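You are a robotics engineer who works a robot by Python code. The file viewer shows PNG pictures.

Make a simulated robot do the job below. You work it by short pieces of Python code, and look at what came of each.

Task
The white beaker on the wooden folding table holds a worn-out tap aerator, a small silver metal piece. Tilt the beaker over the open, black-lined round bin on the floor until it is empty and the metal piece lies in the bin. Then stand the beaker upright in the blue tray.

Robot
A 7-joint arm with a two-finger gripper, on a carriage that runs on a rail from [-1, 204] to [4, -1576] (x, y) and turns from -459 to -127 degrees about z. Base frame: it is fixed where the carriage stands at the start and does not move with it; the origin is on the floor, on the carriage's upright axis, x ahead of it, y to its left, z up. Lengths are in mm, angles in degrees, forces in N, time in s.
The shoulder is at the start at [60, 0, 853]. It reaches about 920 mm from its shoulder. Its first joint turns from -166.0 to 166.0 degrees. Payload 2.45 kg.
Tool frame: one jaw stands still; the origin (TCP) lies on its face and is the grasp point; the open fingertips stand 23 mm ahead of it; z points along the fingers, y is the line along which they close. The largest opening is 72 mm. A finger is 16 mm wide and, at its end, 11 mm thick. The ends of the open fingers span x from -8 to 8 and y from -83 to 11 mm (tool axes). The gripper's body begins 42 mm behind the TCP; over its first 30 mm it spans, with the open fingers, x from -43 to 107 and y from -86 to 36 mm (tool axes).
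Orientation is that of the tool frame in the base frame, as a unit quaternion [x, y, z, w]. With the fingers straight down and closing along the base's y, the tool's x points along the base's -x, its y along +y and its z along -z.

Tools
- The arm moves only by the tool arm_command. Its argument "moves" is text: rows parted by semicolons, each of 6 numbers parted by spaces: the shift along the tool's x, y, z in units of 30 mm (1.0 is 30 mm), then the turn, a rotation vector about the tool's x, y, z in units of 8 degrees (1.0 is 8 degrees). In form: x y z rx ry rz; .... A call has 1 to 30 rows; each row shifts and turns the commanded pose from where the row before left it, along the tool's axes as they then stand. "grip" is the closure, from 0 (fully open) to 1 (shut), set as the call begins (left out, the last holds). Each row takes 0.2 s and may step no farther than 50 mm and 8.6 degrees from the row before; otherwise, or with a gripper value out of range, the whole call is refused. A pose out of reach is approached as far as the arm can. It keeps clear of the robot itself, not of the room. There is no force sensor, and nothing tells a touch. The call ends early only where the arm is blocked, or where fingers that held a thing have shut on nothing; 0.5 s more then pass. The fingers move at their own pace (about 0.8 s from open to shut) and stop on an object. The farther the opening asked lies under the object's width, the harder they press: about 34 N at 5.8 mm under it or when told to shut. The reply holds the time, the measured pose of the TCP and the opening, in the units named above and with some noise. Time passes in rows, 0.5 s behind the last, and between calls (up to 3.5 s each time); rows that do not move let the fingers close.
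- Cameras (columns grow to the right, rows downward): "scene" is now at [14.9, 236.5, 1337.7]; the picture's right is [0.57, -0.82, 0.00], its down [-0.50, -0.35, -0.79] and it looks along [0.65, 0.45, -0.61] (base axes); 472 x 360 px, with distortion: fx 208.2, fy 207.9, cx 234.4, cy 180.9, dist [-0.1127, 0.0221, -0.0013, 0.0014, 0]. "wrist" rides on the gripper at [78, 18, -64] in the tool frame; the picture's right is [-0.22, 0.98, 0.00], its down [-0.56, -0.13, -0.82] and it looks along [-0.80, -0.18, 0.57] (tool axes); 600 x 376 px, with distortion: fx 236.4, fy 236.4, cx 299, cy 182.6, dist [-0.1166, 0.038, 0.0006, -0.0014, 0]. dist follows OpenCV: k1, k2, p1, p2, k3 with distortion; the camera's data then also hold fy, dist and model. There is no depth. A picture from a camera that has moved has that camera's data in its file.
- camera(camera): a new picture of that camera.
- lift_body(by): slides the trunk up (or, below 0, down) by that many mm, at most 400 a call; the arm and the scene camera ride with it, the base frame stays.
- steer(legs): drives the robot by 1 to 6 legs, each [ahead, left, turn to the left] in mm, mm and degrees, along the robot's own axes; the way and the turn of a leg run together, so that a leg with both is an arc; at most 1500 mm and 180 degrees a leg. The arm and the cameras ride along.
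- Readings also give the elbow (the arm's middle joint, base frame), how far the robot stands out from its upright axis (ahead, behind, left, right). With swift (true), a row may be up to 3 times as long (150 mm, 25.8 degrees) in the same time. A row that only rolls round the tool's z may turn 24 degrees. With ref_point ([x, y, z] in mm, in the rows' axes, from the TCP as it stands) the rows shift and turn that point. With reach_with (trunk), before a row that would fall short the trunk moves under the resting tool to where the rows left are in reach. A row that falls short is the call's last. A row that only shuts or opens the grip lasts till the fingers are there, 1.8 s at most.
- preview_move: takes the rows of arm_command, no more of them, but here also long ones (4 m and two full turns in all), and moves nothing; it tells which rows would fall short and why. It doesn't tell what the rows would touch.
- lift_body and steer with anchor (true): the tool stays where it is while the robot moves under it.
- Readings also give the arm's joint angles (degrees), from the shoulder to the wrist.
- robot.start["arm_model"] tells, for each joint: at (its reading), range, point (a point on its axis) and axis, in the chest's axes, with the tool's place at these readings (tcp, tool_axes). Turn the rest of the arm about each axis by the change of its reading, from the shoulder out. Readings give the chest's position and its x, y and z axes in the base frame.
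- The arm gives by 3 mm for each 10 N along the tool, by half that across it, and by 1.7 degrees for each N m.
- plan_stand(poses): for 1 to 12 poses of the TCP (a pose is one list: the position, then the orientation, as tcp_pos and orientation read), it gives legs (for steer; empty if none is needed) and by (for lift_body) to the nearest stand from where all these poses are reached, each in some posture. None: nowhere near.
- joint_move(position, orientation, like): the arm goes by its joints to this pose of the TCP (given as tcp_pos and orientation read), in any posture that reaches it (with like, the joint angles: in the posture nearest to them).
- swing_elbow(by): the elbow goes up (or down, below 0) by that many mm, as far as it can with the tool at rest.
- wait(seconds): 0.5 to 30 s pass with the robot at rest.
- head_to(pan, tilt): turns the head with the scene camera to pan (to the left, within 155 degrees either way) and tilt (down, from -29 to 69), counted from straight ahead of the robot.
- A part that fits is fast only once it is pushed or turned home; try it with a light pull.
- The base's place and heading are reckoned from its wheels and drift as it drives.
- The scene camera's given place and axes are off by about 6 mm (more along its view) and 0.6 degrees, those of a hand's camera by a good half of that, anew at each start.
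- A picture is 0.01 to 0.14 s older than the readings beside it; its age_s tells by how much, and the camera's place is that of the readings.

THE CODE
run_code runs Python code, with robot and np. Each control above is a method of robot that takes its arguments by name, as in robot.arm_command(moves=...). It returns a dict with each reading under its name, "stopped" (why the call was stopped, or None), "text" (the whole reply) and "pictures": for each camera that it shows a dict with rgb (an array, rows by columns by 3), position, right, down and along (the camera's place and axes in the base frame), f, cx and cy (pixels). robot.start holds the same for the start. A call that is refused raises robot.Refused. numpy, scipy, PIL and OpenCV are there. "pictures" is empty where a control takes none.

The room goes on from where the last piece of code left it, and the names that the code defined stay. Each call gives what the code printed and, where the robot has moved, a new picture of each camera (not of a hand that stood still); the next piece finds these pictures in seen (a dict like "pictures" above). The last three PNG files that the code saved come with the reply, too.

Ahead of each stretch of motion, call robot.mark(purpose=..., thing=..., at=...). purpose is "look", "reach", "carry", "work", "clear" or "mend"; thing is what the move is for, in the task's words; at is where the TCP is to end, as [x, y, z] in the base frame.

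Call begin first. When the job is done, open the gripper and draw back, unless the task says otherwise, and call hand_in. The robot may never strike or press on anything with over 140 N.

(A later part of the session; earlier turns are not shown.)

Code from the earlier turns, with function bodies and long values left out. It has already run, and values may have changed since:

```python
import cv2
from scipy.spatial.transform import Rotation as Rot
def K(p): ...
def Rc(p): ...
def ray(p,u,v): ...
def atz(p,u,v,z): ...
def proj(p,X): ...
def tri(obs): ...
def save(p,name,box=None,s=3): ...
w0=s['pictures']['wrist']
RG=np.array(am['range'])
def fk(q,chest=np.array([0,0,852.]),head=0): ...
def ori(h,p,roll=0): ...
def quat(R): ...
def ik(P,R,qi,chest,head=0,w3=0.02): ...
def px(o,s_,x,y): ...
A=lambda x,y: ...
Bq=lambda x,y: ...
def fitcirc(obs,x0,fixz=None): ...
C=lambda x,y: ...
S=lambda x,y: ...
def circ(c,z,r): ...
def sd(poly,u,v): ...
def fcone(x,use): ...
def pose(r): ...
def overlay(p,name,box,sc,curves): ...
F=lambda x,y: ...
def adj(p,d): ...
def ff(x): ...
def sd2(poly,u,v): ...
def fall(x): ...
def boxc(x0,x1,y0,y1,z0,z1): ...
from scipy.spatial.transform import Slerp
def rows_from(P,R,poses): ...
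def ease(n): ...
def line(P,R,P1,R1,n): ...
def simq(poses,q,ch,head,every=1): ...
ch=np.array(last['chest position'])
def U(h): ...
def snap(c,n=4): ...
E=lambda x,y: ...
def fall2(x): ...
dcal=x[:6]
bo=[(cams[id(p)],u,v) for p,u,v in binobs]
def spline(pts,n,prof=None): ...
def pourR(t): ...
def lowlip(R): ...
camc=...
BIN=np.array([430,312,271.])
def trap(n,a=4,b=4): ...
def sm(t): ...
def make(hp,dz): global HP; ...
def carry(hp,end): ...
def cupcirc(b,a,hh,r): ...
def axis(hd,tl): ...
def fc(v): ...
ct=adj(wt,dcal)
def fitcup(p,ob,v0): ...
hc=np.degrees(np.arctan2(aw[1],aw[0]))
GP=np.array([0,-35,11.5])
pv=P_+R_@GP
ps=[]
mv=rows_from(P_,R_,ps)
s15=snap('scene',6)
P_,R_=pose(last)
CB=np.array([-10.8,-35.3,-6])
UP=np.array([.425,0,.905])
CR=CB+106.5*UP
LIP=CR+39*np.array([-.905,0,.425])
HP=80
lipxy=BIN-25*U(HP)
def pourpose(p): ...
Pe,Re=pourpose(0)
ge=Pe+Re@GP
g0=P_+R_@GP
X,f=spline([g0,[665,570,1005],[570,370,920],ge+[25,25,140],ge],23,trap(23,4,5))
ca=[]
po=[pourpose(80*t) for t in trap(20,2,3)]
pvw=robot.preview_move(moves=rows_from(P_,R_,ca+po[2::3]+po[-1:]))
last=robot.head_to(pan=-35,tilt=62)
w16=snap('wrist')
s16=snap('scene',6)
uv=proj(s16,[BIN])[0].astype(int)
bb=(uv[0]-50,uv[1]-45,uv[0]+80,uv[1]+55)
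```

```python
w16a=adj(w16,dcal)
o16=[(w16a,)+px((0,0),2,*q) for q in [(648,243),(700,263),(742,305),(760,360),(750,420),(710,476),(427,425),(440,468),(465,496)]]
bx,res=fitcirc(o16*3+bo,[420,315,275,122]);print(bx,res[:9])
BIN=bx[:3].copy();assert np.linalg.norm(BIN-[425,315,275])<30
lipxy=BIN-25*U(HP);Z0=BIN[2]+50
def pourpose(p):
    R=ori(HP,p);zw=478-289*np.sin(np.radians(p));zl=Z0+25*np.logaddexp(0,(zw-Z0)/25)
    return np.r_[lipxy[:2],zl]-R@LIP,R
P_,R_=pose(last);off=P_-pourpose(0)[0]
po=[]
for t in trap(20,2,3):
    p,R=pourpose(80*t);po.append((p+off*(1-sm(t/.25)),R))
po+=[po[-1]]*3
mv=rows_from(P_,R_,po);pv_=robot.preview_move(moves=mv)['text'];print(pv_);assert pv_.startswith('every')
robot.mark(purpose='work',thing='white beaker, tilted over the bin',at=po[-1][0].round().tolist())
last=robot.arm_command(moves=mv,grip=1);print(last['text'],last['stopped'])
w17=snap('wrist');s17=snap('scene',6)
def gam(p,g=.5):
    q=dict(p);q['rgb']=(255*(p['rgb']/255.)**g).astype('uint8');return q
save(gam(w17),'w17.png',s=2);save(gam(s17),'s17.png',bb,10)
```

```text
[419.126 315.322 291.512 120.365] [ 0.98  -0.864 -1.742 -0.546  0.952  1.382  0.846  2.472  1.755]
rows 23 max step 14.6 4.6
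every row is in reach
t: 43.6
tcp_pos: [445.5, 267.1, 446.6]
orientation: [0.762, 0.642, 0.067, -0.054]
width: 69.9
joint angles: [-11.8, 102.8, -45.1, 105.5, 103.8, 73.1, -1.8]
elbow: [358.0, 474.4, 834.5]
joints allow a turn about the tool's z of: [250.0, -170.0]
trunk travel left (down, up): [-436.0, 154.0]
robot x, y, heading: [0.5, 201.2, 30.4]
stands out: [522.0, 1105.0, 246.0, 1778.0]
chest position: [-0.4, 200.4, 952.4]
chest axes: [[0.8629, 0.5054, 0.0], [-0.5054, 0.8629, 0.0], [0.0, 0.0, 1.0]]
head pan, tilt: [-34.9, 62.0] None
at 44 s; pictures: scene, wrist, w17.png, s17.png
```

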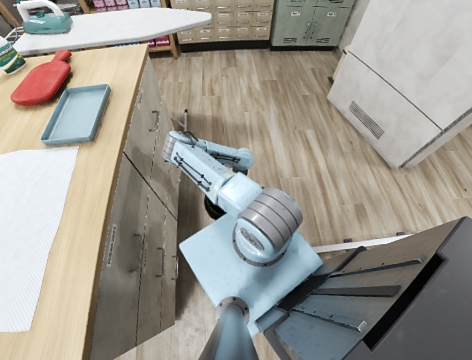

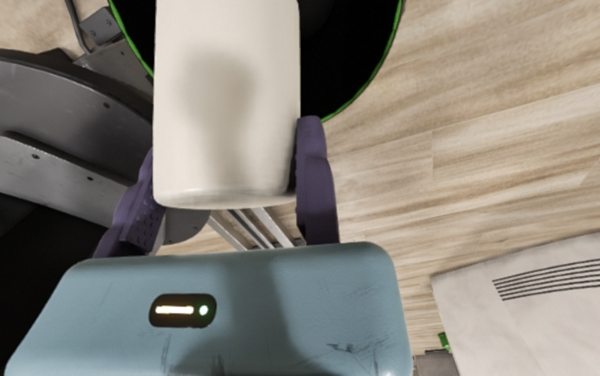

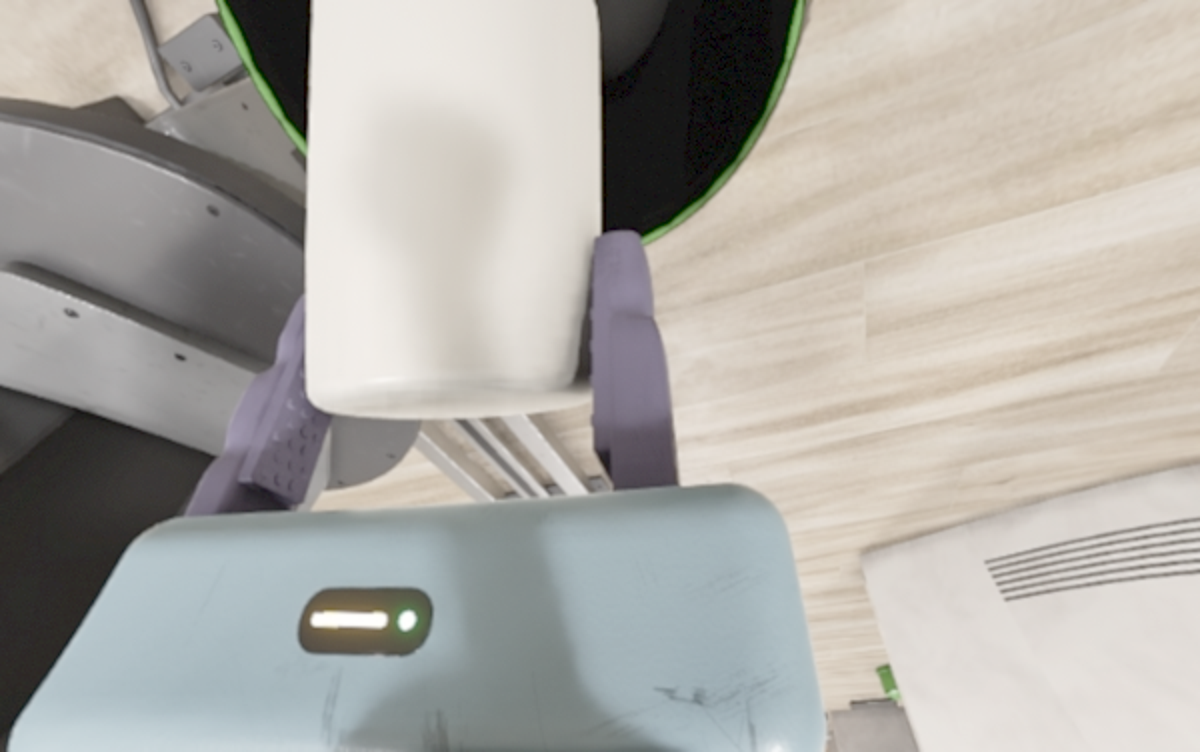

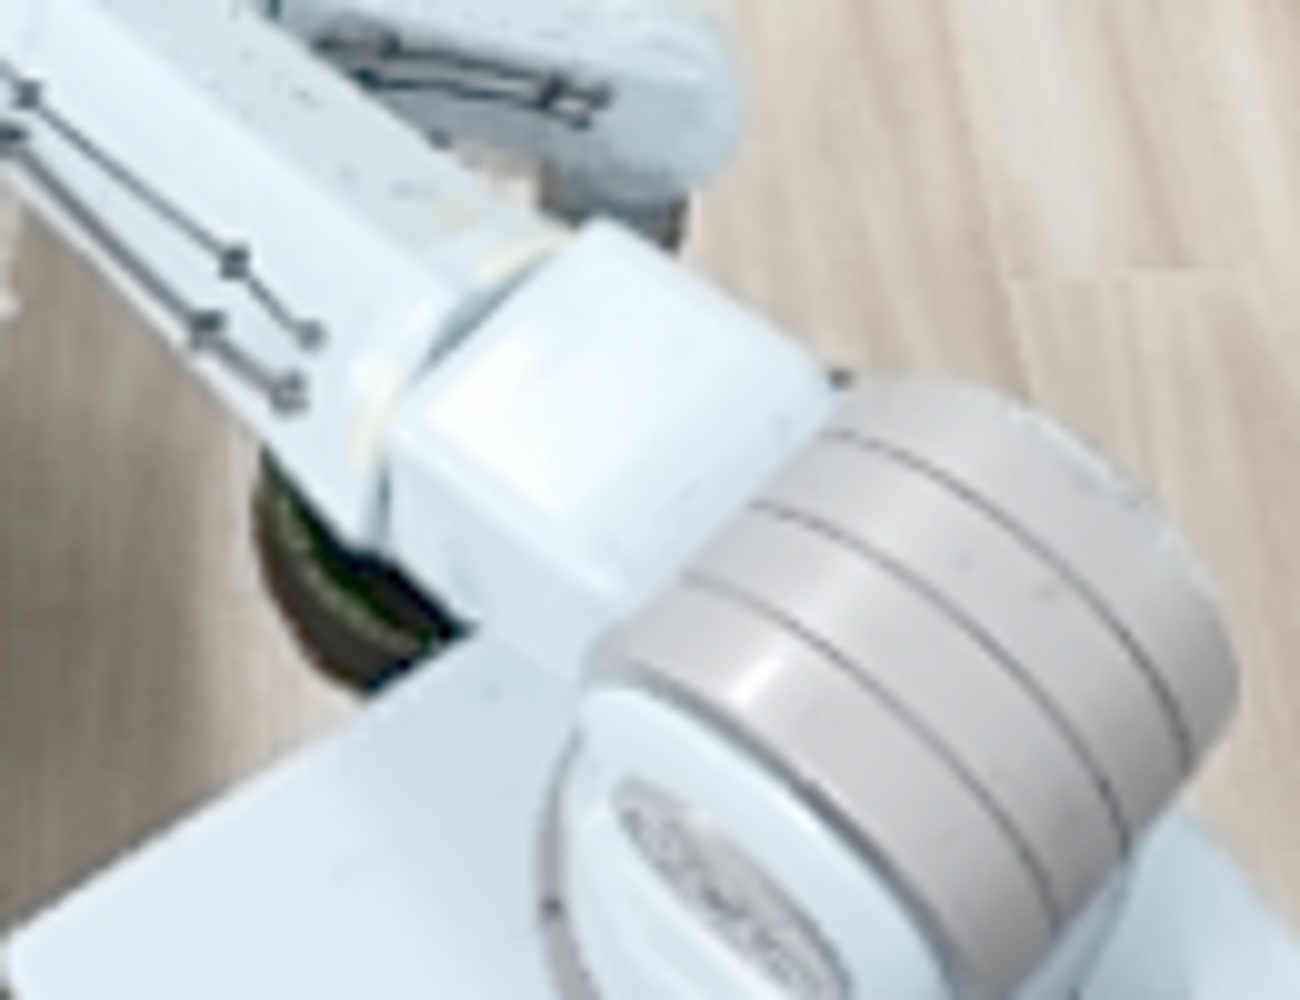

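```python
def jac(q):
    p,R,_=fk(q,ch,30.4);J=np.zeros((6,7))
    for i in range(7):
        d=q.copy();d[i]+=.01;p2,R2,_=fk(d,ch,30.4)
        J[:,i]=np.r_[p2-p,300*Rot.from_matrix(R2@R.T).as_rotvec()]/.01
    return p,R,J
def simn(poses,q,every=0):
    q=np.array(q,float)
    for i,(P,Rr) in enumerate(poses):
        for k in range(12):
            p,R,J=jac(q);e=np.r_[P-p,300*Rot.from_matrix(Rr@R.T).as_rotvec()]
            n=np.linalg.norm(e)
            if n<.1:break
            q=np.clip(q+J.T@np.linalg.solve(J@J.T+.01*np.eye(6),e*min(1,12/n)),RG[:,0],RG[:,1])
        if (every and i%every==0) or i==len(poses)-1:
            pts=fk(q,ch,30.4)[2];print(i,P.round(),q.round(),round(n,1),'wrist',pts[5].round(),'elbow',pts[3].round())
    return q
simn(ca,[-16.8,58,-34,75.8,141.8,65.6,25.7]);simn(po,[51.8,108.3,-15.2,70.2,35.1,131.9,-49.2])
P_,R_=pose(last)
def camat(P,R):
    p=dict(w17);p['position']=P+R@ct['position'];p['right'],p['down'],p['along']=(R@Rc(ct)).T;return p
for hh,pp,ro,cam in ((40,45,-25,[400,345,640]),(40,40,-20,[390,355,660]),(30,35,-15,[390,375,700])):
    R=ori(hh,pp,ro);P=np.array(cam)-R@ct['position'];uv=proj(camat(P,R),circ(BIN,5,95))
    print(hh,pp,ro,P.round(),uv.min(0),uv.max(0),'lip',(P+R@LIP).round())
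    q=simn(line(P_,R_,P,R,12),last['joint angles'])
```

```text
22 [442. 176. 479.] [ 51. 108. -16.  72.  35. 132. -50.] 0.0 wrist [410.  -3. 479.] elbow [398.  88. 792.]
22 [446. 267. 447.] [-11. 102. -45. 105. 103.  73.  -1.] 0.1 wrist [441. 236. 626.] elbow [361. 470. 839.]
40 45 -25 [404. 324. 542.] [236.18  104.525] [307.982 176.698] lip [433. 390. 455.]
11 [404. 324. 542.] [-12.  96. -32. 131. 123. 117. -39.] 0.1 wrist [306. 242. 670.] elbow [361. 486. 880.]
40 40 -20 [396. 345. 560.] [255.991 128.404] [324.282 196.945] lip [431. 417. 482.]
11 [396. 345. 560.] [-12.  94. -29. 134. 122. 124. -41.] 0.1 wrist [289. 255. 677.] elbow [360. 490. 892.]
30 35 -15 [398. 374. 600.] [278.454 151.939] [342.425 216.179] lip [452. 444. 530.]
11 [398. 374. 600.] [-19.  89. -26. 139. 138. 121. -26.] 0.1 wrist [269. 299. 704.] elbow [328. 529. 928.]
at 44 s; pictures: none, as the robot has not moved
```

```python
mask=np.zeros((376,600),'uint8')
cv2.fillPoly(mask,[np.array([(305,0),(599,0),(599,375),(420,375),(400,240),(345,235),(325,110),(305,110)]),np.array([(0,0),(150,0),(147,145),(85,255),(0,330)])],1)
gx,gy=np.meshgrid(np.linspace(-95,95,15),np.linspace(-95,95,15));k=gx**2+gy**2<=95**2
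BP=np.c_[BIN[0]+gx[k],BIN[1]+gy[k],np.full(k.sum(),10)]
def vis(P,R):
    c=camat(P,R);uv=proj(c,BP).round().astype(int);ok=(uv[:,0]>=0)&(uv[:,0]<600)&(uv[:,1]>=0)&(uv[:,1]<376)
    ok[ok]&=mask[uv[ok,1],uv[ok,0]]>0
    o=c['position'];X=BP+(o-BP)*((BIN[2]-10)/(o[2]-10));ok&=np.linalg.norm(X[:,:2]-BIN[:2],axis=1)<118
    return ok.mean()
for P in ([470,340,600],[480,370,650],[480,400,720]):
    for hh in (55,35,15):
        print(P,hh,[[round(vis(np.array(P,float),ori(hh,pp,ro)),2) for ro in (0,-15,-25,-35,-45)] for pp in (50,35)])
```

```text
[470, 340, 600] 55 [[np.float64(0.3), np.float64(0.0), np.float64(0.0), np.float64(0.0), np.float64(0.0)], [np.float64(0.27), np.float64(0.0), np.float64(0.0), np.float64(0.0), np.float64(0.0)]]
[470, 340, 600] 35 [[np.float64(0.42), np.float64(0.0), np.float64(0.0), np.float64(0.0), np.float64(0.0)], [np.float64(0.4), np.float64(0.0), np.float64(0.0), np.float64(0.0), np.float64(0.0)]]
[470, 340, 600] 15 [[np.float64(0.56), np.float64(0.0), np.float64(0.0), np.float64(0.0), np.float64(0.0)], [np.float64(0.52), np.float64(0.0), np.float64(0.0), np.float64(0.0), np.float64(0.0)]]
[480, 370, 650] 55 [[np.float64(0.36), np.float64(0.0), np.float64(0.0), np.float64(0.0), np.float64(0.0)], [np.float64(0.32), np.float64(0.0), np.float64(0.0), np.float64(0.0), np.float64(0.0)]]
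[480, 370, 650] 35 [[np.float64(0.55), np.float64(0.0), np.float64(0.0), np.float64(0.0), np.float64(0.0)], [np.float64(0.52), np.float64(0.0), np.float64(0.0), np.float64(0.0), np.float64(0.0)]]
[480, 370, 650] 15 [[np.float64(0.73), np.float64(0.01), np.float64(0.0), np.float64(0.0), np.float64(0.0)], [np.float64(0.7), np.float64(0.0), np.float64(0.0), np.float64(0.0), np.float64(0.0)]]
[480, 400, 720] 55 [[np.float64(0.48), np.float64(0.0), np.float64(0.0), np.float64(0.0), np.float64(0.0)], [np.float64(0.44), np.float64(0.0), np.float64(0.0), np.float64(0.0), np.float64(0.0)]]
[480, 400, 720] 35 [[np.float64(0.72), np.float64(0.0), np.float64(0.0), np.float64(0.0), np.float64(0.0)], [np.float64(0.69), np.float64(0.0), np.float64(0.0), np.float64(0.0), np.float64(0.0)]]
[480, 400, 720] 15 [[np.float64(0.91), np.float64(0.07), np.float64(0.0), np.float64(0.0), np.float64(0.0)], [np.float64(0.88), np.float64(0.0), np.float64(0.0), np.float64(0.0), np.float64(0.0)]]
at 44 s; pictures: none, as the robot has not moved
```

```python
def totray(P,R,h0,p0,r0,hT,gT,n=22):
    g0=P+R@GP
    X,f=spline([g0,[g0[0]+10,g0[1]+10,880],[480,430,1070],[gT[0]+10,gT[1]-130,1070],gT+[0,0,90],gT+[0,0,35]],n,trap(n,3,5))
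    out=[]
    for p,t in zip(X,f):
        s_=sm(t/.8);Rr=ori(h0+(hT-h0)*s_,p0+(22-p0)*sm(t),r0*(1-s_));out.append((p-Rr@GP,Rr))
    return out
for (Pl,hh,pp,ro) in (([475,350,620],25,45,12),([480,360,660],20,40,8)):
    Pl=np.array(Pl,float);Rl=ori(hh,pp,ro);print('vis',vis(Pl,Rl))
    q=simn(line(P_,R_,Pl,Rl,14),last['joint angles'],4)
    gT=np.array([415,803,938.])
    q=simn(totray(Pl,Rl,hh,pp,ro,0,gT),q,3)
    q=simn([(gT-ori(0,p)@GP,ori(0,p)) for p in np.linspace(22,110,12)],q,3)
```

```text
vis 1.0
0 [446. 268. 449.] [-12. 102. -45. 106. 104.  73.  -1.] 0.0 wrist [439. 236. 628.] elbow [360. 472. 839.]
4 [454. 291. 497.] [-10.  95. -42. 114. 110.  80.   2.] 0.0 wrist [419. 238. 667.] elbow [373. 473. 888.]
8 [466. 326. 569.] [-11.  85. -37. 126. 124.  88.  11.] 0.0 wrist [382. 262. 717.] elbow [372. 482. 958.]
12 [475. 349. 617.] [-13.  78. -33. 132. 138.  88.  20.] 0.0 wrist [360. 294. 747.] elbow [ 359.  493. 1005.]
13 [475. 350. 620.] [-13.  78. -33. 132. 138.  88.  21.] 0.0 wrist [359. 296. 748.] elbow [ 358.  494. 1008.]
0 [475. 350. 628.] [-13.  77. -33. 133. 138.  88.  21.] 0.1 wrist [359. 296. 756.] elbow [ 356.  494. 1016.]
3 [478. 355. 733.] [-17.  60. -39. 140. 134.  78.  25.] 0.0 wrist [357. 304. 859.] elbow [ 319.  483. 1129.]
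6 [478. 368. 869.] [-29.  37. -51. 144. 139.  54.  34.] 0.0 wrist [345. 327. 985.] elbow [ 213.  443. 1260.]
9 [ 470.  405. 1000.] [-61.  22. -74. 138. 160.  22.  34.] 0.0 wrist [ 322.  381. 1102.] elbow [  84.  392. 1325.]
12 [ 444.  516. 1067.] [-84.  36. -88. 124. 164.  -2.  60.] 0.2 wrist [ 285.  509. 1155.] elbow [ -12.  462. 1282.]
15 [ 418.  649. 1061.] [-83.  47. -79. 107. 164. -20.  83.] 0.1 wrist [ 253.  649. 1136.] elbow [ -36.  524. 1221.]
18 [ 405.  755. 1015.] [-77.  56. -67.  90. 164. -33.  98.] 0.1 wrist [ 237.  755. 1084.] elbow [ -18.  570. 1168.]
21 [404. 768. 977.] [-76.  60. -66.  89. 164. -32. 101.] 0.1 wrist [ 236.  768. 1045.] elbow [ -18.  586. 1141.]
0 [404. 768. 942.] [-76.  64. -65.  91. 164. -29. 103.] 0.1 wrist [ 236.  768. 1010.] elbow [ -21.  597. 1116.]
3 [407. 768. 946.] [-56.  45. -33.  84. 164. -46.  97.] 3.7 wrist [ 281.  768. 1077.] elbow [  93.  539. 1215.]
6 [411. 768. 949.] [-29.  43.   3.  72. 164. -67.  92.] 62.4 wrist [ 345.  769. 1121.] elbow [ 204.  494. 1224.]
9 [416. 768. 949.] [-13.  51.  29.  57. 164. -92.  94.] 143.8 wrist [ 413.  773. 1144.] elbow [ 281.  476. 1182.]
11 [419. 768. 949.] [  -9.   59.   43.   43.  164. -113.  101.] 207.1 wrist [ 458.  774. 1151.] elbow [ 314.  482. 1138.]
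vis 1.0
0 [446. 268. 450.] [-12. 102. -45. 106. 104.  73.  -2.] 0.0 wrist [439. 236. 628.] elbow [360. 472. 840.]
4 [456. 294. 509.] [-11.  94. -42. 116. 112.  81.  -0.] 0.0 wrist [414. 240. 677.] elbow [371. 477. 897.]
8 [470. 333. 598.] [-13.  82. -38. 129. 127.  90.   8.] 0.1 wrist [373. 271. 738.] elbow [363. 492. 979.]
12 [479. 359. 657.] [-16.  74. -34. 135. 144.  88.  18.] 0.1 wrist [350. 310. 775.] elbow [ 340.  506. 1036.]
13 [480. 360. 660.] [-16.  73. -33. 136. 145.  88.  19.] 0.0 wrist [349. 312. 777.] elbow [ 339.  506. 1039.]
0 [480. 360. 667.] [-17.  72. -34. 136. 144.  88.  19.] 0.1 wrist [350. 313. 784.] elbow [ 337.  505. 1047.]
3 [483. 366. 767.] [-20.  55. -40. 142. 142.  76.  23.] 0.0 wrist [349. 321. 882.] elbow [ 294.  485. 1158.]
6 [482. 378. 896.] [-32.  33. -51. 143. 150.  50.  28.] 0.0 wrist [ 339.  344. 1002.] elbow [ 189.  433. 1278.]
9 [ 469.  420. 1016.] [-68.  25. -80. 136. 164.  20.  35.] 5.0 wrist [ 316.  400. 1112.] elbow [  64.  409. 1319.]
12 [ 441.  531. 1069.] [-85.  38. -88. 123. 164.  -3.  63.] 0.1 wrist [ 280.  525. 1152.] elbow [ -20.  475. 1270.]
15 [ 417.  658. 1060.] [-83.  48. -78. 106. 164. -21.  84.] 0.1 wrist [ 251.  657. 1133.] elbow [ -37.  528. 1217.]
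18 [ 405.  756. 1013.] [-77.  56. -67.  90. 164. -33.  98.] 0.1 wrist [ 237.  756. 1082.] elbow [ -18.  571. 1166.]
21 [404. 768. 977.] [-76.  60. -66.  89. 164. -32. 101.] 0.1 wrist [ 236.  768. 1045.] elbow [ -18.  586. 1141.]
0 [404. 768. 942.] [-76.  64. -65.  91. 164. -29. 103.] 0.1 wrist [ 236.  768. 1010.] elbow [ -21.  597. 1116.]
3 [407. 768. 946.] [-56.  45. -33.  84. 164. -46.  97.] 3.7 wrist [ 281.  768. 1077.] elbow [  93.  539. 1215.]
6 [411. 768. 949.] [-29.  43.   3.  72. 164. -67.  92.] 62.4 wrist [ 345.  769. 1121.] elbow [ 204.  494. 1224.]
9 [416. 768. 949.] [-13.  51.  29.  57. 164. -92.  94.] 143.8 wrist [ 413.  773. 1144.] elbow [ 281.  476. 1182.]
11 [419. 768. 949.] [  -9.   59.   43.   43.  164. -113.  101.] 207.1 wrist [ 458.  774. 1151.] elbow [ 314.  482. 1138.]
at 44 s; pictures: none, as the robot has not moved
```

```python
Pl=np.array([475,350,620.]);Rl=ori(25,45,12)
sl=Slerp([0,1],Rot.from_matrix([R_,Rl]));ps=[(P_+(Pl-P_)*t,sl(min(t,1)).as_matrix()) for t in trap(12,3,3)]
mv=rows_from(P_,R_,ps);pv_=robot.preview_move(moves=mv)['text'];print(pv_);assert pv_.startswith('every')
robot.mark(purpose='carry',thing='white beaker',at=[404,768,942])
last=robot.arm_command(moves=mv,grip=1);print(last['text'],last['stopped'])
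w18=snap('wrist',8)
uv=proj(adj(w18,dcal),[[BIN[0],BIN[1],100]])[0].astype(int);print(uv)
save(gam(w18,.6),'w18.png',(uv[0]-90,uv[1]-85,uv[0]+100,uv[1]+85),6)
```

```text
rows 12 max step 21.6 8.2
every row is in reach
t: 46.4
tcp_pos: [473.5, 349.6, 620.4]
orientation: [0.918, 0.102, 0.362, -0.123]
width: 69.9
joint angles: [-13.2, 77.5, -32.9, 132.4, 138.0, 88.4, 21.0]
elbow: [358.6, 491.6, 1008.6]
joints allow a turn about the tool's z of: [240.0, -240.0]
trunk travel left (down, up): [-436.0, 154.0]
robot x, y, heading: [0.5, 201.2, 30.4]
stands out: [529.0, 1105.0, 246.0, 1778.0]
chest position: [0.3, 200.1, 952.1]
chest axes: [[0.8629, 0.5054, 0.0], [-0.5054, 0.8629, 0.0001], [0.0, -0.0001, 1.0]]
head pan, tilt: [-34.9, 62.0] None
[369 159]
at 46 s; pictures: scene, wrist, w18.png
```

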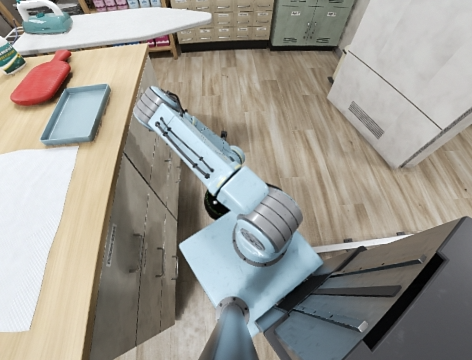

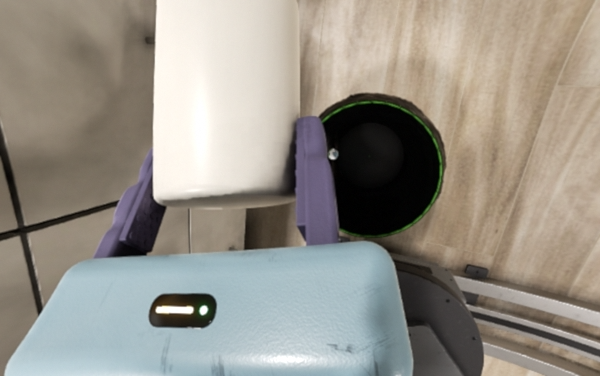

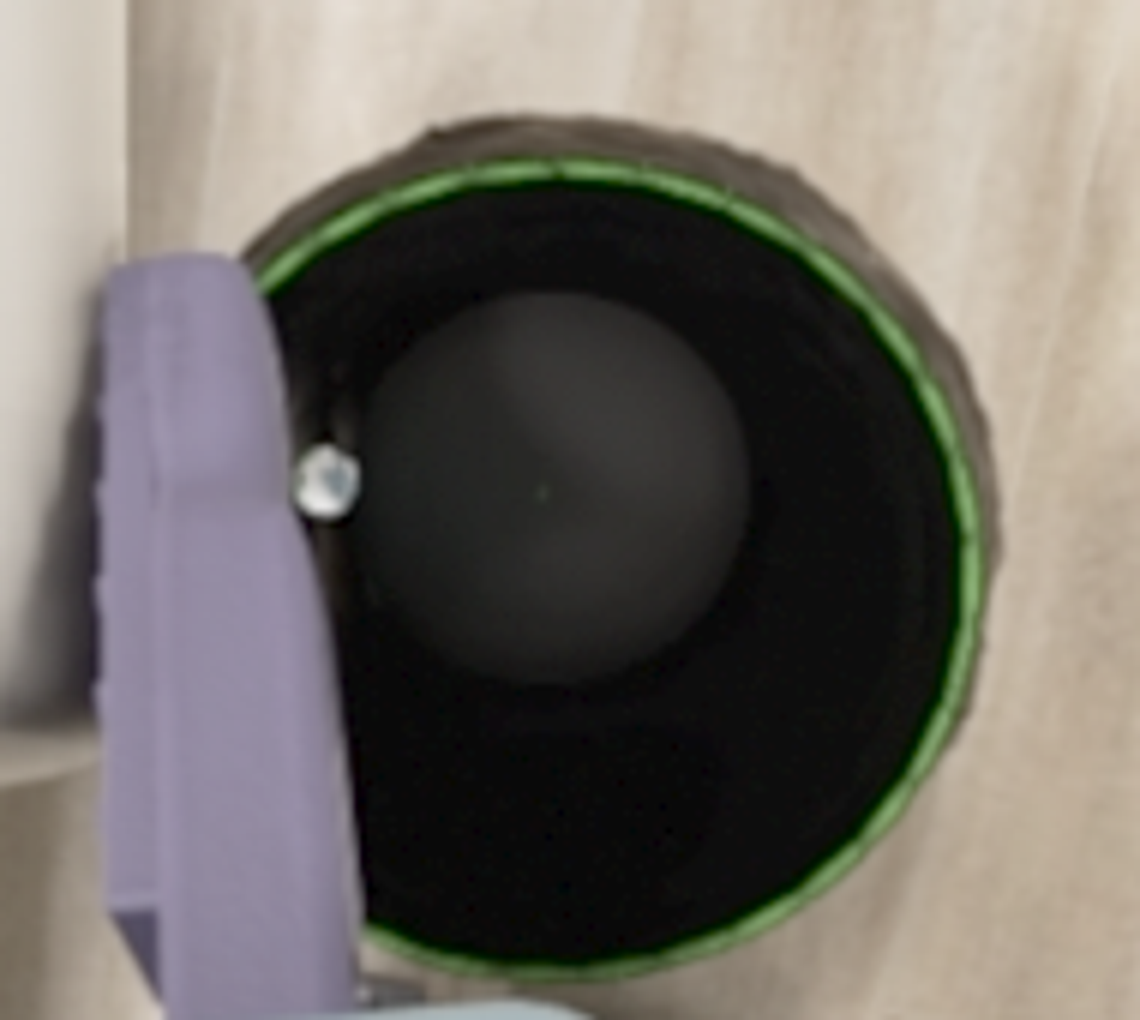

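```python
P_,R_=pose(last);qn=np.array(last['joint angles'])
gT=np.array([415,803,938.]);hT=0
gm=np.array([490,510,1030.]);Rm=ori(5,28);Pm=gm-Rm@GP
def seg2(P,R,n=12):
    g0=P+R@GP;X,f=spline([g0,[450,660,1040],gT+[0,-20,95],gT+[0,0,25]],n,trap(n,3,5));sl=Slerp([0,1],Rot.from_matrix([R,ori(hT,22)]))
    return [(p-sl(min(1,t)).as_matrix()@GP,sl(min(1,t)).as_matrix()) for p,t in zip(X,f)]
cands=[]
for qi in ([0,25,0,120,80,-40,100],[0,25,0,120,-100,40,-100]):
    qm,e=ik(Pm,Rm,np.array(qi,float),ch,30.4,.3);print('mid',qm,e);cands.append(qm)
    for t in np.linspace(0,1,7):
        p,R,pts=fk(qn+(qm-qn)*t,ch,30.4);c=cupcirc(p+R@CB,R@UP,106.5,39);print('  ',p.round(),'rim ymax',c[:,1].max().round(),'zmin',c[:,2].min().round(),'elbow',pts[3].round())
    q=simn(seg2(Pm,Rm),qm,4)
    q=simn([(gT-ori(hT,p)@GP,ori(hT,p)) for p in np.linspace(22,110,12)],q,4)
    q=simn([(gT+np.array([120,15,0])*t-ori(hT,110-87*t)@GP,ori(hT,110-87*t)) for t in np.linspace(0,1,12)],q,4)
```

```text
mid [ -9.753  11.281   0.001 128.378  74.443 -39.942 149.028] 0.00030192833125448963
   [473. 349. 622.] rim ymax 450.0 zmin 550.0 elbow [ 358.  494. 1009.]
   [442. 408. 638.] rim ymax 513.0 zmin 556.0 elbow [ 345.  481. 1083.]
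   [416. 444. 677.] rim ymax 548.0 zmin 587.0 elbow [ 322.  459. 1153.]
   [410. 457. 731.] rim ymax 555.0 zmin 634.0 elbow [ 289.  430. 1217.]
   [429. 458. 802.] rim ymax 547.0 zmin 702.0 elbow [ 247.  393. 1271.]
   [463. 463. 901.] rim ymax 545.0 zmin 812.0 elbow [ 197.  352. 1313.]
   [ 483.  474. 1035.] rim ymax 557.0 zmin 984.0 elbow [ 141.  306. 1343.]
0 [ 481.  481. 1036.] [-11.  12.   0. 128.  76. -41. 149.] 0.0 wrist [ 321.  467. 1121.] elbow [ 141.  309. 1342.]
4 [ 444.  613. 1038.] [-25.  21.   5. 114. 101. -59. 144.] 0.1 wrist [ 280.  605. 1115.] elbow [ 154.  382. 1317.]
8 [408. 749. 998.] [-36.  38.   5.  93. 114. -74. 146.] 0.0 wrist [ 240.  747. 1068.] elbow [ 160.  488. 1250.]
11 [404. 768. 967.] [-38.  43.   4.  90. 114. -75. 149.] 0.0 wrist [ 236.  768. 1035.] elbow [ 161.  513. 1225.]
0 [404. 768. 942.] [-38.  45.   4.  91. 112. -75. 152.] 0.0 wrist [ 236.  768. 1010.] elbow [ 163.  523. 1213.]
4 [408. 768. 947.] [-23.  43.  21.  80. 140. -69. 118.] 0.1 wrist [ 302.  768. 1094.] elbow [ 223.  480. 1226.]
8 [414. 768. 949.] [ -8.  53.  42.  62. 164. -90. 103.] 32.7 wrist [ 401.  768. 1132.] elbow [ 303.  460. 1177.]
11 [419. 768. 949.] [  -4.   65.   63.   44.  164. -118.  111.] 124.7 wrist [ 473.  768. 1133.] elbow [ 343.  470. 1106.]
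0 [419. 768. 949.] [  -3.   68.   69.   42.  164. -123.  116.] 109.5 wrist [ 480.  768. 1130.] elbow [ 349.  471. 1092.]
4 [456. 773. 949.] [  -0.   66.   73.   57.  142. -108.  119.] 0.1 wrist [ 420.  773. 1127.] elbow [ 355.  454. 1108.]
8 [494. 779. 946.] [ -2.  63.  64.  69. 112. -99. 129.] 0.1 wrist [ 370.  779. 1079.] elbow [ 345.  456. 1122.]
11 [524. 783. 942.] [  -5.   64.   54.   73.   92. -100.  142.] 0.1 wrist [ 357.  783. 1014.] elbow [ 338.  473. 1113.]
mid [  -9.765   11.279    0.002  128.407 -126.175   39.954  -51.55 ] 0.00038738862689355493
   [473. 349. 622.] rim ymax 450.0 zmin 550.0 elbow [ 358.  494. 1009.]
   [368. 452. 649.] rim ymax 567.0 zmin 575.0 elbow [ 345.  481. 1083.]
   [272. 450. 719.] rim ymax 522.0 zmin 655.0 elbow [ 322.  459. 1153.]
   [261. 380. 777.] rim ymax 369.0 zmin 706.0 elbow [ 289.  430. 1217.]
   [344. 336. 828.] rim ymax 268.0 zmin 744.0 elbow [ 247.  393. 1271.]
   [448. 376. 912.] rim ymax 362.0 zmin 838.0 elbow [ 197.  352. 1313.]
   [ 483.  474. 1035.] rim ymax 557.0 zmin 984.0 elbow [ 141.  306. 1343.]
0 [ 481.  481. 1036.] [ -11.   12.    0.  128. -125.   41.  -53.] 0.0 wrist [ 321.  467. 1121.] elbow [ 141.  309. 1342.]
4 [ 444.  613. 1038.] [ -24.   21.    5.  114. -111.   59.  -67.] 0.1 wrist [ 280.  605. 1115.] elbow [ 154.  382. 1317.]
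8 [408. 749. 998.] [ -36.   38.    5.   93. -107.   74.  -75.] 0.0 wrist [ 240.  747. 1068.] elbow [ 159.  488. 1250.]
11 [404. 768. 967.] [ -38.   43.    5.   90. -108.   75.  -74.] 0.0 wrist [ 236.  768. 1035.] elbow [ 161.  513. 1225.]
0 [404. 768. 942.] [ -38.   45.    4.   91. -110.   75.  -70.] 0.0 wrist [ 236.  768. 1010.] elbow [ 165.  523. 1213.]
4 [408. 768. 947.] [ -22.   43.   22.   80.  -78.   69. -100.] 0.1 wrist [ 301.  768. 1094.] elbow [ 225.  479. 1225.]
8 [414. 768. 949.] [ -11.   51.   34.   62.  -56.   87. -132.] 0.1 wrist [ 402.  768. 1131.] elbow [ 288.  467. 1186.]
11 [419. 768. 949.] [  -9.   61.   37.   43.  -51.  113. -154.] 0.1 wrist [ 481.  768. 1119.] elbow [ 320.  484. 1125.]
0 [419. 768. 949.] [  -9.   61.   37.   43.  -51.  113. -154.] 0.1 wrist [ 481.  768. 1119.] elbow [ 320.  484. 1125.]
4 [456. 773. 949.] [ -12.   53.   31.   57.  -61.   85. -133.] 0.1 wrist [ 420.  773. 1127.] elbow [ 289.  478. 1173.]
8 [494. 779. 946.] [ -21.   49.   17.   69.  -82.   67. -104.] 0.0 wrist [ 370.  779. 1079.] elbow [ 250.  496. 1189.]
11 [524. 783. 942.] [ -29.   52.    3.   73. -105.   65.  -80.] 0.0 wrist [ 357.  783. 1013.] elbow [ 225.  529. 1170.]
at 46 s; pictures: none, as the robot has not moved
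```

```python
def clear(q):
    p,R,pts=fk(q,ch,30.4);c=np.vstack([cupcirc(p+R@CB,R@UP,106.5,39)[::10],camc@R.T+p])
    dt=np.hypot(np.maximum(625-c[:,1],0),np.maximum(c[:,2]-905,0)).min()
    dr=((c[:,:2]-ch[:2])@U(30.4)[:2]-175).min()
    return dt,dr,p
for q5m,q6m in ((-60,15),(-40,12),(-20,10),(0,10),(-80,20)):
    best=None
    for q7m in range(-170,170,2):
        q=np.array([-8,20,0,115,q5m,q6m,q7m],float);p,R,_=fk(q,ch,30.4)
        if R[2,0]>0 and (best is None or abs(R[2,1])<best[0]):best=(abs(R[2,1]),q,p,R)
    _,qm,Pm,Rm=best
    cl=[clear(qn+(qm-qn)*t) for t in np.linspace(0,1,21)]
    print(qm,Pm.round(),'z',Rm[:,2],'table',min(c[0] for c in cl).round(),'trunk',min(c[1] for c in cl).round(),[c[2].round() for c in cl[4::4]])
    q=simn(seg2(Pm,Rm,14),qm,3)
```

```text
[  -8.   20.    0.  115.  -60.   15. -114.] [496. 540. 977.] z [ 0.587  0.227 -0.777] table 7.0 trunk 138.0 [array([390., 455., 642.]), array([331., 469., 699.]), array([357., 444., 755.]), array([444., 464., 839.]), array([496., 540., 977.])]
0 [494. 543. 980.] [ -10.   20.   -1.  115.  -61.   15. -112.] 0.0 wrist [ 386.  502. 1120.] elbow [ 185.  342. 1321.]
3 [ 468.  594. 1011.] [-27.  20. -11. 112. -75.  25. -94.] 0.0 wrist [ 341.  560. 1137.] elbow [ 150.  372. 1322.]
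6 [ 436.  670. 1026.] [-40.  25. -13. 104. -85.  42. -83.] 0.0 wrist [ 289.  648. 1131.] elbow [ 129.  422. 1304.]
9 [ 411.  743. 1004.] [-49.  36. -16.  94. -90.  56. -76.] 0.1 wrist [ 249.  735. 1085.] elbow [ 112.  494. 1258.]
12 [405. 767. 970.] [-52.  43. -18.  90. -92.  61. -71.] 0.0 wrist [ 236.  767. 1039.] elbow [ 104.  532. 1222.]
13 [404. 768. 967.] [-52.  44. -18.  90. -93.  61. -71.] 0.0 wrist [ 236.  768. 1035.] elbow [ 103.  534. 1220.]
[  -8.   20.    0.  115.  -40.   12. -138.] [486. 550. 974.] z [ 0.533  0.284 -0.797] table 0.0 trunk 165.0 [array([400., 454., 641.]), array([346., 479., 697.]), array([363., 466., 755.]), array([436., 484., 838.]), array([486., 550., 974.])]
0 [484. 553. 977.] [ -10.   20.   -2.  115.  -41.   12. -136.] 0.0 wrist [ 386.  502. 1121.] elbow [ 184.  343. 1321.]
3 [ 464.  601. 1010.] [ -39.   21.  -27.  112.  -53.   15. -112.] 0.0 wrist [ 343.  558. 1139.] elbow [ 129.  391. 1319.]
6 [ 435.  674. 1026.] [-60.  30. -42. 104. -62.  25. -93.] 0.0 wrist [ 291.  645. 1133.] elbow [  75.  458. 1290.]
9 [ 411.  744. 1003.] [-67.  43. -46.  94. -63.  36. -83.] 0.0 wrist [ 250.  733. 1085.] elbow [  39.  530. 1229.]
12 [405. 767. 970.] [-69.  52. -48.  90. -63.  41. -77.] 0.0 wrist [ 237.  766. 1039.] elbow [  25.  565. 1184.]
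13 [404. 768. 967.] [-69.  52. -48.  90. -63.  41. -77.] 0.0 wrist [ 236.  768. 1035.] elbow [  24.  567. 1181.]
[  -8.   20.    0.  115.  -20.   10. -162.] [479. 559. 973.] z [ 0.496  0.336 -0.801] table 0.0 trunk 182.0 [array([411., 452., 642.]), array([363., 488., 696.]), array([372., 486., 756.]), array([432., 503., 839.]), array([479., 559., 973.])]
0 [478. 562. 976.] [ -10.   20.   -2.  115.  -20.   10. -160.] 0.0 wrist [ 386.  502. 1121.] elbow [ 184.  343. 1321.]
3 [ 461.  607. 1011.] [ -46.   22.  -36.  112.  -27.   10. -139.] 0.0 wrist [ 345.  555. 1140.] elbow [ 117.  402. 1317.]
6 [ 435.  678. 1026.] [ -70.   36.  -59.  105.  -25.   15. -122.] 0.0 wrist [ 292.  643. 1133.] elbow [  38.  489. 1267.]
9 [ 412.  745. 1002.] [ -77.   54.  -68.   94.  -21.   24. -110.] 0.0 wrist [ 250.  732. 1085.] elbow [ -14.  564. 1177.]
12 [405. 767. 970.] [ -78.   64.  -71.   90.  -19.   29. -104.] 0.0 wrist [ 237.  766. 1039.] elbow [ -29.  594. 1119.]
13 [404. 768. 967.] [ -78.   65.  -71.   90.  -19.   30. -103.] 0.0 wrist [ 236.  768. 1035.] elbow [ -30.  596. 1115.]
[ -8.  20.   0. 115.   0.  10. 168.] [473. 566. 972.] z [ 0.46   0.373 -0.805] table 0.0 trunk 233.0 [array([422., 450., 643.]), array([380., 497., 697.]), array([382., 506., 759.]), array([428., 522., 842.]), array([473., 566., 972.])]
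0 [472. 569. 976.] [-10.  20.  -2. 115.  -0.  10. 169.] 0.0 wrist [ 386.  501. 1121.] elbow [ 184.  342. 1321.]
3 [ 459.  611. 1011.] [-50.  23. -42. 112.  16.   8. 172.] 2.0 wrist [ 347.  551. 1141.] elbow [ 109.  410. 1314.]
6 [ 436.  679. 1028.] [-76.  45. -73. 105.  41.  15. 172.] 0.8 wrist [ 294.  638. 1134.] elbow [   6.  523. 1233.]
9 [ 412.  746. 1003.] [ -80.   81. -100.   95.   57.   43.  172.] 37.6 wrist [ 251.  729. 1085.] elbow [ -50.  619. 1024.]
12 [405. 767. 970.] [ -75.  101. -119.   90.   62.   63.  172.] 67.7 wrist [ 237.  765. 1040.] elbow [-21. 628. 894.]
13 [404. 768. 967.] [ -73.  104. -123.   90.   64.   69.  172.] 61.9 wrist [ 236.  768. 1036.] elbow [ -9. 626. 873.]
[ -8.  20.   0. 115. -80.  20. -92.] [510. 528. 986.] z [ 0.665  0.16  -0.73 ] table 24.0 trunk 112.0 [array([379., 457., 643.]), array([315., 458., 703.]), array([352., 421., 759.]), array([453., 443., 844.]), array([510., 528., 986.])]
0 [507. 531. 988.] [ -9.  20.  -0. 115. -81.  21. -91.] 0.1 wrist [ 386.  502. 1120.] elbow [ 186.  341. 1321.]
3 [ 475.  586. 1014.] [-19.  20.  -1. 112. -88.  34. -83.] 0.0 wrist [ 339.  563. 1132.] elbow [ 164.  362. 1321.]
6 [ 438.  665. 1027.] [-31.  25.  -1. 105. -94.  51. -79.] 0.0 wrist [ 287.  650. 1126.] elbow [ 151.  412. 1304.]
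9 [ 411.  741. 1005.] [-40.  36.  -3.  94. -99.  65. -77.] 0.1 wrist [ 248.  736. 1084.] elbow [ 141.  482. 1260.]
12 [404. 767. 970.] [ -44.   42.   -5.   90. -102.   69.  -72.] 0.0 wrist [ 236.  767. 1039.] elbow [ 137.  519. 1227.]
13 [404. 768. 967.] [ -44.   43.   -5.   90. -102.   69.  -72.] 0.0 wrist [ 236.  768. 1035.] elbow [ 137.  521. 1225.]
at 46 s; pictures: none, as the robot has not moved
```

```python
from scipy.interpolate import PchipInterpolator as PC
def path3(hm,pm,n=27,xo=0):
    g0=P_+R_@GP
    X,f=spline([g0,[520+xo,350,800],[560+xo,370,1090],[450,660,1110],gT+[0,-10,100],gT+[0,0,25]],n,trap(n,3,5))
    H=PC([0,.35,.55,.8,1],[25,hm,hm-20,0,0]);Pp_=PC([0,.35,.55,.8,1],[45,pm,pm-8,42,22]);out=[]
    for p,t in zip(X,f):
        Rr=ori(H(t),Pp_(t),12*(1-sm(t/.3)));out.append((p-Rr@GP,Rr))
    return out
qup,_=ik(P_,R_,qn,ch,30.4,.3)
for nm,qs in (('as is',qn),('elbow up',qup)):
    for hm,pm in ((35,85),):
        print(nm,hm,pm,qs.round());ps=path3(hm,pm);rows_from(P_,R_,ps);q=simn(ps,qs,3)
        q=simn([(gT-ori(hT,p)@GP,ori(hT,p)) for p in np.linspace(22,110,12)],q)
```

```text
as is 35 85 [-13.  78. -33. 132. 138.  88.  21.]
rows 27 max step 42.1 8.4
0 [476. 348. 627.] [-13.  76. -34. 132. 137.  86.  22.] 0.0 wrist [363. 294. 759.] elbow [ 357.  492. 1019.]
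3 [505. 337. 721.] [-11.  56. -40. 127. 108.  50.  47.] 0.0 wrist [440. 297. 885.] elbow [ 333.  444. 1156.]
6 [536. 335. 839.] [-15.  45. -50. 113.  48.  50.  92.] 0.0 wrist [ 511.  318. 1019.] elbow [ 283.  427. 1224.]
9 [551. 350. 956.] [-21.  39. -59. 100.  22.  71. 104.] 0.0 wrist [ 538.  341. 1137.] elbow [ 245.  422. 1256.]
12 [ 537.  402. 1058.] [-34.  34. -71.  93.  16.  81. 124.] 0.0 wrist [ 508.  391. 1237.] elbow [ 187.  432. 1280.]
15 [ 497.  503. 1103.] [-56.  38. -85.  93.  21.  75. 148.] 0.0 wrist [ 430.  493. 1272.] elbow [ 104.  479. 1272.]
18 [ 450.  615. 1096.] [-74.  55. -98.  96.  35.  59. 169.] 0.1 wrist [ 327.  614. 1229.] elbow [   8.  558. 1191.]
21 [ 416.  720. 1051.] [ -75.   82. -112.   91.   52.   64.  172.] 17.8 wrist [ 262.  720. 1148.] elbow [ -23.  626. 1021.]
24 [405. 765. 983.] [ -71.  104. -127.   89.   64.   74.  172.] 40.2 wrist [ 238.  765. 1056.] elbow [  3. 628. 875.]
26 [404. 768. 967.] [ -67.  111. -135.   90.   68.   81.  172.] 35.6 wrist [ 236.  768. 1035.] elbow [ 26. 620. 834.]
11 [419. 768. 949.] [-40.  73. -81.  43.  18. 152. 147.] 0.0 wrist [ 481.  768. 1119.] elbow [ 215.  585. 1068.]
elbow up 35 85 [ 19.  68.  -0. 132. 148.  77. -14.]
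rows 27 max step 42.1 8.4
0 [476. 348. 627.] [ 19.  67.  -0. 132. 149.  73. -13.] 0.0 wrist [363. 294. 759.] elbow [ 431.  309. 1078.]
3 [505. 337. 721.] [ 23.  47.   3. 127. 151.  21.   4.] 0.0 wrist [440. 297. 885.] elbow [ 370.  273. 1203.]
6 [536. 335. 839.] [ 39.  37.  27. 113. 161. -32.  10.] 0.0 wrist [ 511.  318. 1019.] elbow [ 320.  205. 1258.]
9 [551. 350. 956.] [ 50.  34.  48. 100. 164. -63.  21.] 23.8 wrist [ 538.  341. 1137.] elbow [ 295.  172. 1274.]
12 [ 537.  402. 1058.] [ 52.  30.  61.  93. 164. -76.  46.] 38.7 wrist [ 509.  391. 1237.] elbow [ 266.  181. 1296.]
15 [ 497.  503. 1103.] [ 41.  25.  64.  93. 160. -74.  75.] 0.1 wrist [ 430.  493. 1272.] elbow [ 240.  231. 1314.]
18 [ 450.  615. 1096.] [ 13.  24.  50.  96. 134. -74. 113.] 0.0 wrist [ 327.  614. 1229.] elbow [ 222.  316. 1313.]
21 [ 416.  720. 1051.] [-10.  35.  40.  91. 119. -88. 138.] 0.0 wrist [ 262.  720. 1148.] elbow [ 231.  418. 1267.]
24 [405. 765. 983.] [-20.  45.  33.  89. 111. -94. 152.] 0.0 wrist [ 238.  765. 1055.] elbow [ 233.  482. 1217.]
26 [404. 768. 967.] [-21.  47.  32.  90. 109. -95. 155.] 0.0 wrist [ 236.  768. 1035.] elbow [ 234.  491. 1208.]
11 [419. 768. 949.] [  -2.   70.   75.   43.  164. -123.  119.] 79.2 wrist [ 478.  768. 1125.] elbow [ 356.  468. 1083.]
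at 46 s; pictures: none, as the robot has not moved
```

```python
ch0=np.array([-0.4,200.3,952.3])
for lift in (0,140):
    ch=ch0+[0,0,lift]
    for gm,hh,pp in (([530,420,1010],-10,35),([500,480,1040],0,35),([480,560,1080],0,35)):
        Rm=ori(hh,pp);Pm=np.array(gm)-Rm@GP
        qm,e=ik(Pm,Rm,np.array([0,25,0,120,-110,40,-70.]),ch,30.4,.3)
        cl=[clear(qn+(qm-qn)*t) for t in np.linspace(0,1,21)];pp_=np.array([c[2] for c in cl]);d=pp_[-1]-pp_[0];d/=np.linalg.norm(d)
        dev=np.linalg.norm(np.cross(pp_-pp_[0],d),axis=1).max()
        print('==',lift,gm,qm.round(),'table',min(c[0] for c in cl).round(),'trunk',min(c[1] for c in cl).round(),'dev',dev.round())
        q=simn(seg2(Pm,Rm,14),qm)
        q=simn([(gT-ori(hT,p)@GP,ori(hT,p)) for p in np.linspace(22,110,12)],q)
ch=ch0
```

```text
== 0 [530, 420, 1010] [   0.   12.    0.  127. -110.   38.  -61.] table 65.0 trunk 42.0 dev 214.0
13 [404. 768. 967.] [ -36.   43.    8.   90. -111.   78.  -74.] 0.0 wrist [ 236.  768. 1035.] elbow [ 169.  510. 1224.]
11 [419. 768. 949.] [  -9.   61.   39.   43.  -53.  113. -153.] 0.1 wrist [ 481.  768. 1119.] elbow [ 323.  482. 1123.]
== 0 [500, 480, 1040] [  -6.    9.    0.  125. -104.   34.  -70.] table 56.0 trunk 63.0 dev 204.0
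13 [404. 768. 967.] [ -37.   43.    5.   90. -109.   76.  -74.] 0.0 wrist [ 236.  768. 1035.] elbow [ 163.  513. 1225.]
11 [419. 768. 949.] [  -9.   61.   37.   43.  -51.  113. -153.] 0.1 wrist [ 481.  768. 1119.] elbow [ 321.  484. 1124.]
== 0 [480, 560, 1080] [-17.  11.   0. 114. -87.  45. -88.] table 28.0 trunk 105.0 dev 200.0
13 [404. 768. 967.] [ -40.   43.    0.   90. -106.   73.  -73.] 0.0 wrist [ 236.  768. 1035.] elbow [ 150.  517. 1225.]
11 [419. 768. 949.] [ -10.   60.   34.   43.  -48.  112. -154.] 0.1 wrist [ 481.  768. 1119.] elbow [ 317.  486. 1127.]
== 140 [530, 420, 1010] [   0.   31.    0.  133. -144.   51.  -28.] table 78.0 trunk -41.0 dev 273.0
13 [404. 768. 967.] [ -38.   56.    4.   91. -116.   76.  -58.] 0.0 wrist [ 236.  768. 1035.] elbow [ 181.  565. 1285.]
11 [419. 768. 949.] [  -4.   71.   47.   53.  -55.   93. -141.] 0.1 wrist [ 481.  768. 1119.] elbow [ 359.  476. 1199.]
== 140 [500, 480, 1040] [  -6.   26.    0.  134. -143.   46.  -31.] table 71.0 trunk -30.0 dev 263.0
13 [404. 768. 967.] [ -39.   56.    2.   91. -115.   74.  -57.] 0.0 wrist [ 236.  768. 1035.] elbow [ 174.  568. 1286.]
11 [419. 768. 949.] [  -5.   71.   45.   53.  -53.   93. -141.] 0.1 wrist [ 481.  768. 1119.] elbow [ 357.  478. 1202.]
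== 140 [480, 560, 1080] [ -17.   24.    0.  125. -118.   45.  -49.] table 52.0 trunk 15.0 dev 237.0
13 [404. 768. 967.] [ -41.   56.    0.   91. -113.   72.  -56.] 0.0 wrist [ 236.  768. 1035.] elbow [ 168.  570. 1286.]
11 [419. 768. 949.] [  -5.   70.   44.   53.  -52.   93. -142.] 0.1 wrist [ 481.  768. 1119.] elbow [ 355.  479. 1203.]
at 46 s; pictures: none, as the robot has not moved
```

```python
def lin(P,R,P1,R1,n,a=3,b=3):
    sl=Slerp([0,1],Rot.from_matrix([R,R1]));return [(P+(P1-P)*t,sl(min(t,1)).as_matrix()) for t in trap(n,a,b)]
Ra=ori(0,22);Pa=gT+[0,0,100]-Ra@GP
qa,e=ik(Pa,Ra,np.array([-40,38,0,90,-105,70,-75.]),ch,30.4,.3);print(qa,e)
for Pu,hh,pp in (([560,380,1060],10,30),([530,410,1060],10,30),([560,380,1060],20,22)):
    Pu=np.array(Pu,float);Ru=ori(hh,pp);print('==',Pu,hh,pp)
    q=simn(lin(P_,R_,Pu,Ru,13),qn,4)
    cl=[clear(q+(qa-q)*t) for t in np.linspace(0,1,21)];pp_=np.array([c[2] for c in cl]);d=pp_[-1]-pp_[0];d/=np.linalg.norm(d)
    print('table',min(c[0] for c in cl).round(),'dev',np.linalg.norm(np.cross(pp_-pp_[0],d),axis=1).max().round(),pp_[::4].round().tolist())
```

```text
[ -40.637   36.991   -0.      85.765 -100.837   74.061  -84.011] 5.164234239618098e-05
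== [ 560.  380. 1060.] 10 30
0 [475. 350. 628.] [-13.  77. -33. 133. 138.  88.  21.] 0.1 wrist [358. 296. 756.] elbow [ 356.  494. 1015.]
4 [504. 360. 774.] [-19.  55. -43. 139. 138.  72.  27.] 0.0 wrist [372. 315. 891.] elbow [ 296.  480. 1162.]
8 [538. 372. 950.] [-31.  30. -56. 133. 141.  39.  36.] 0.0 wrist [ 392.  338. 1052.] elbow [ 184.  412. 1292.]
12 [ 560.  380. 1060.] [-40.  19. -61. 123. 144.  17.  41.] 0.1 wrist [ 405.  353. 1151.] elbow [ 133.  357. 1331.]
table 0.0 dev 124.0 [[560.0, 380.0, 1060.0], [515.0, 543.0, 1033.0], [427.0, 628.0, 978.0], [380.0, 642.0, 944.0], [396.0, 672.0, 964.0], [404.0, 768.0, 1042.0]]
== [ 530.  410. 1060.] 10 30
0 [474. 351. 628.] [-14.  77. -33. 133. 138.  88.  21.] 0.1 wrist [357. 296. 756.] elbow [ 356.  495. 1015.]
4 [493. 371. 774.] [-21.  55. -42. 140. 140.  71.  27.] 0.0 wrist [362. 326. 891.] elbow [ 287.  487. 1164.]
8 [516. 395. 950.] [-37.  29. -57. 135. 148.  37.  33.] 0.0 wrist [ 369.  361. 1052.] elbow [ 162.  418. 1297.]
12 [ 530.  410. 1060.] [-53.  19. -69. 125. 156.  15.  34.] 0.0 wrist [ 375.  383. 1151.] elbow [ 104.  369. 1332.]
table 0.0 dev 134.0 [[530.0, 410.0, 1060.0], [488.0, 570.0, 1040.0], [399.0, 653.0, 982.0], [354.0, 659.0, 942.0], [380.0, 679.0, 960.0], [404.0, 768.0, 1042.0]]
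== [ 560.  380. 1060.] 20 22
0 [475. 350. 628.] [-13.  77. -33. 133. 138.  88.  21.] 0.1 wrist [358. 296. 755.] elbow [ 356.  494. 1014.]
4 [504. 360. 774.] [-18.  57. -43. 139. 135.  80.  22.] 0.0 wrist [370. 305. 884.] elbow [ 305.  480. 1152.]
8 [538. 372. 950.] [-28.  33. -56. 135. 134.  57.  28.] 0.0 wrist [ 388.  316. 1035.] elbow [ 201.  416. 1283.]
12 [ 560.  380. 1060.] [-36.  20. -62. 127. 134.  40.  33.] 0.1 wrist [ 402.  322. 1128.] elbow [ 146.  360. 1327.]
table 0.0 dev 150.0 [[560.0, 380.0, 1060.0], [490.0, 539.0, 1010.0], [400.0, 598.0, 952.0], [372.0, 605.0, 929.0], [400.0, 651.0, 960.0], [404.0, 768.0, 1042.0]]
at 46 s; pictures: none, as the robot has not moved
```

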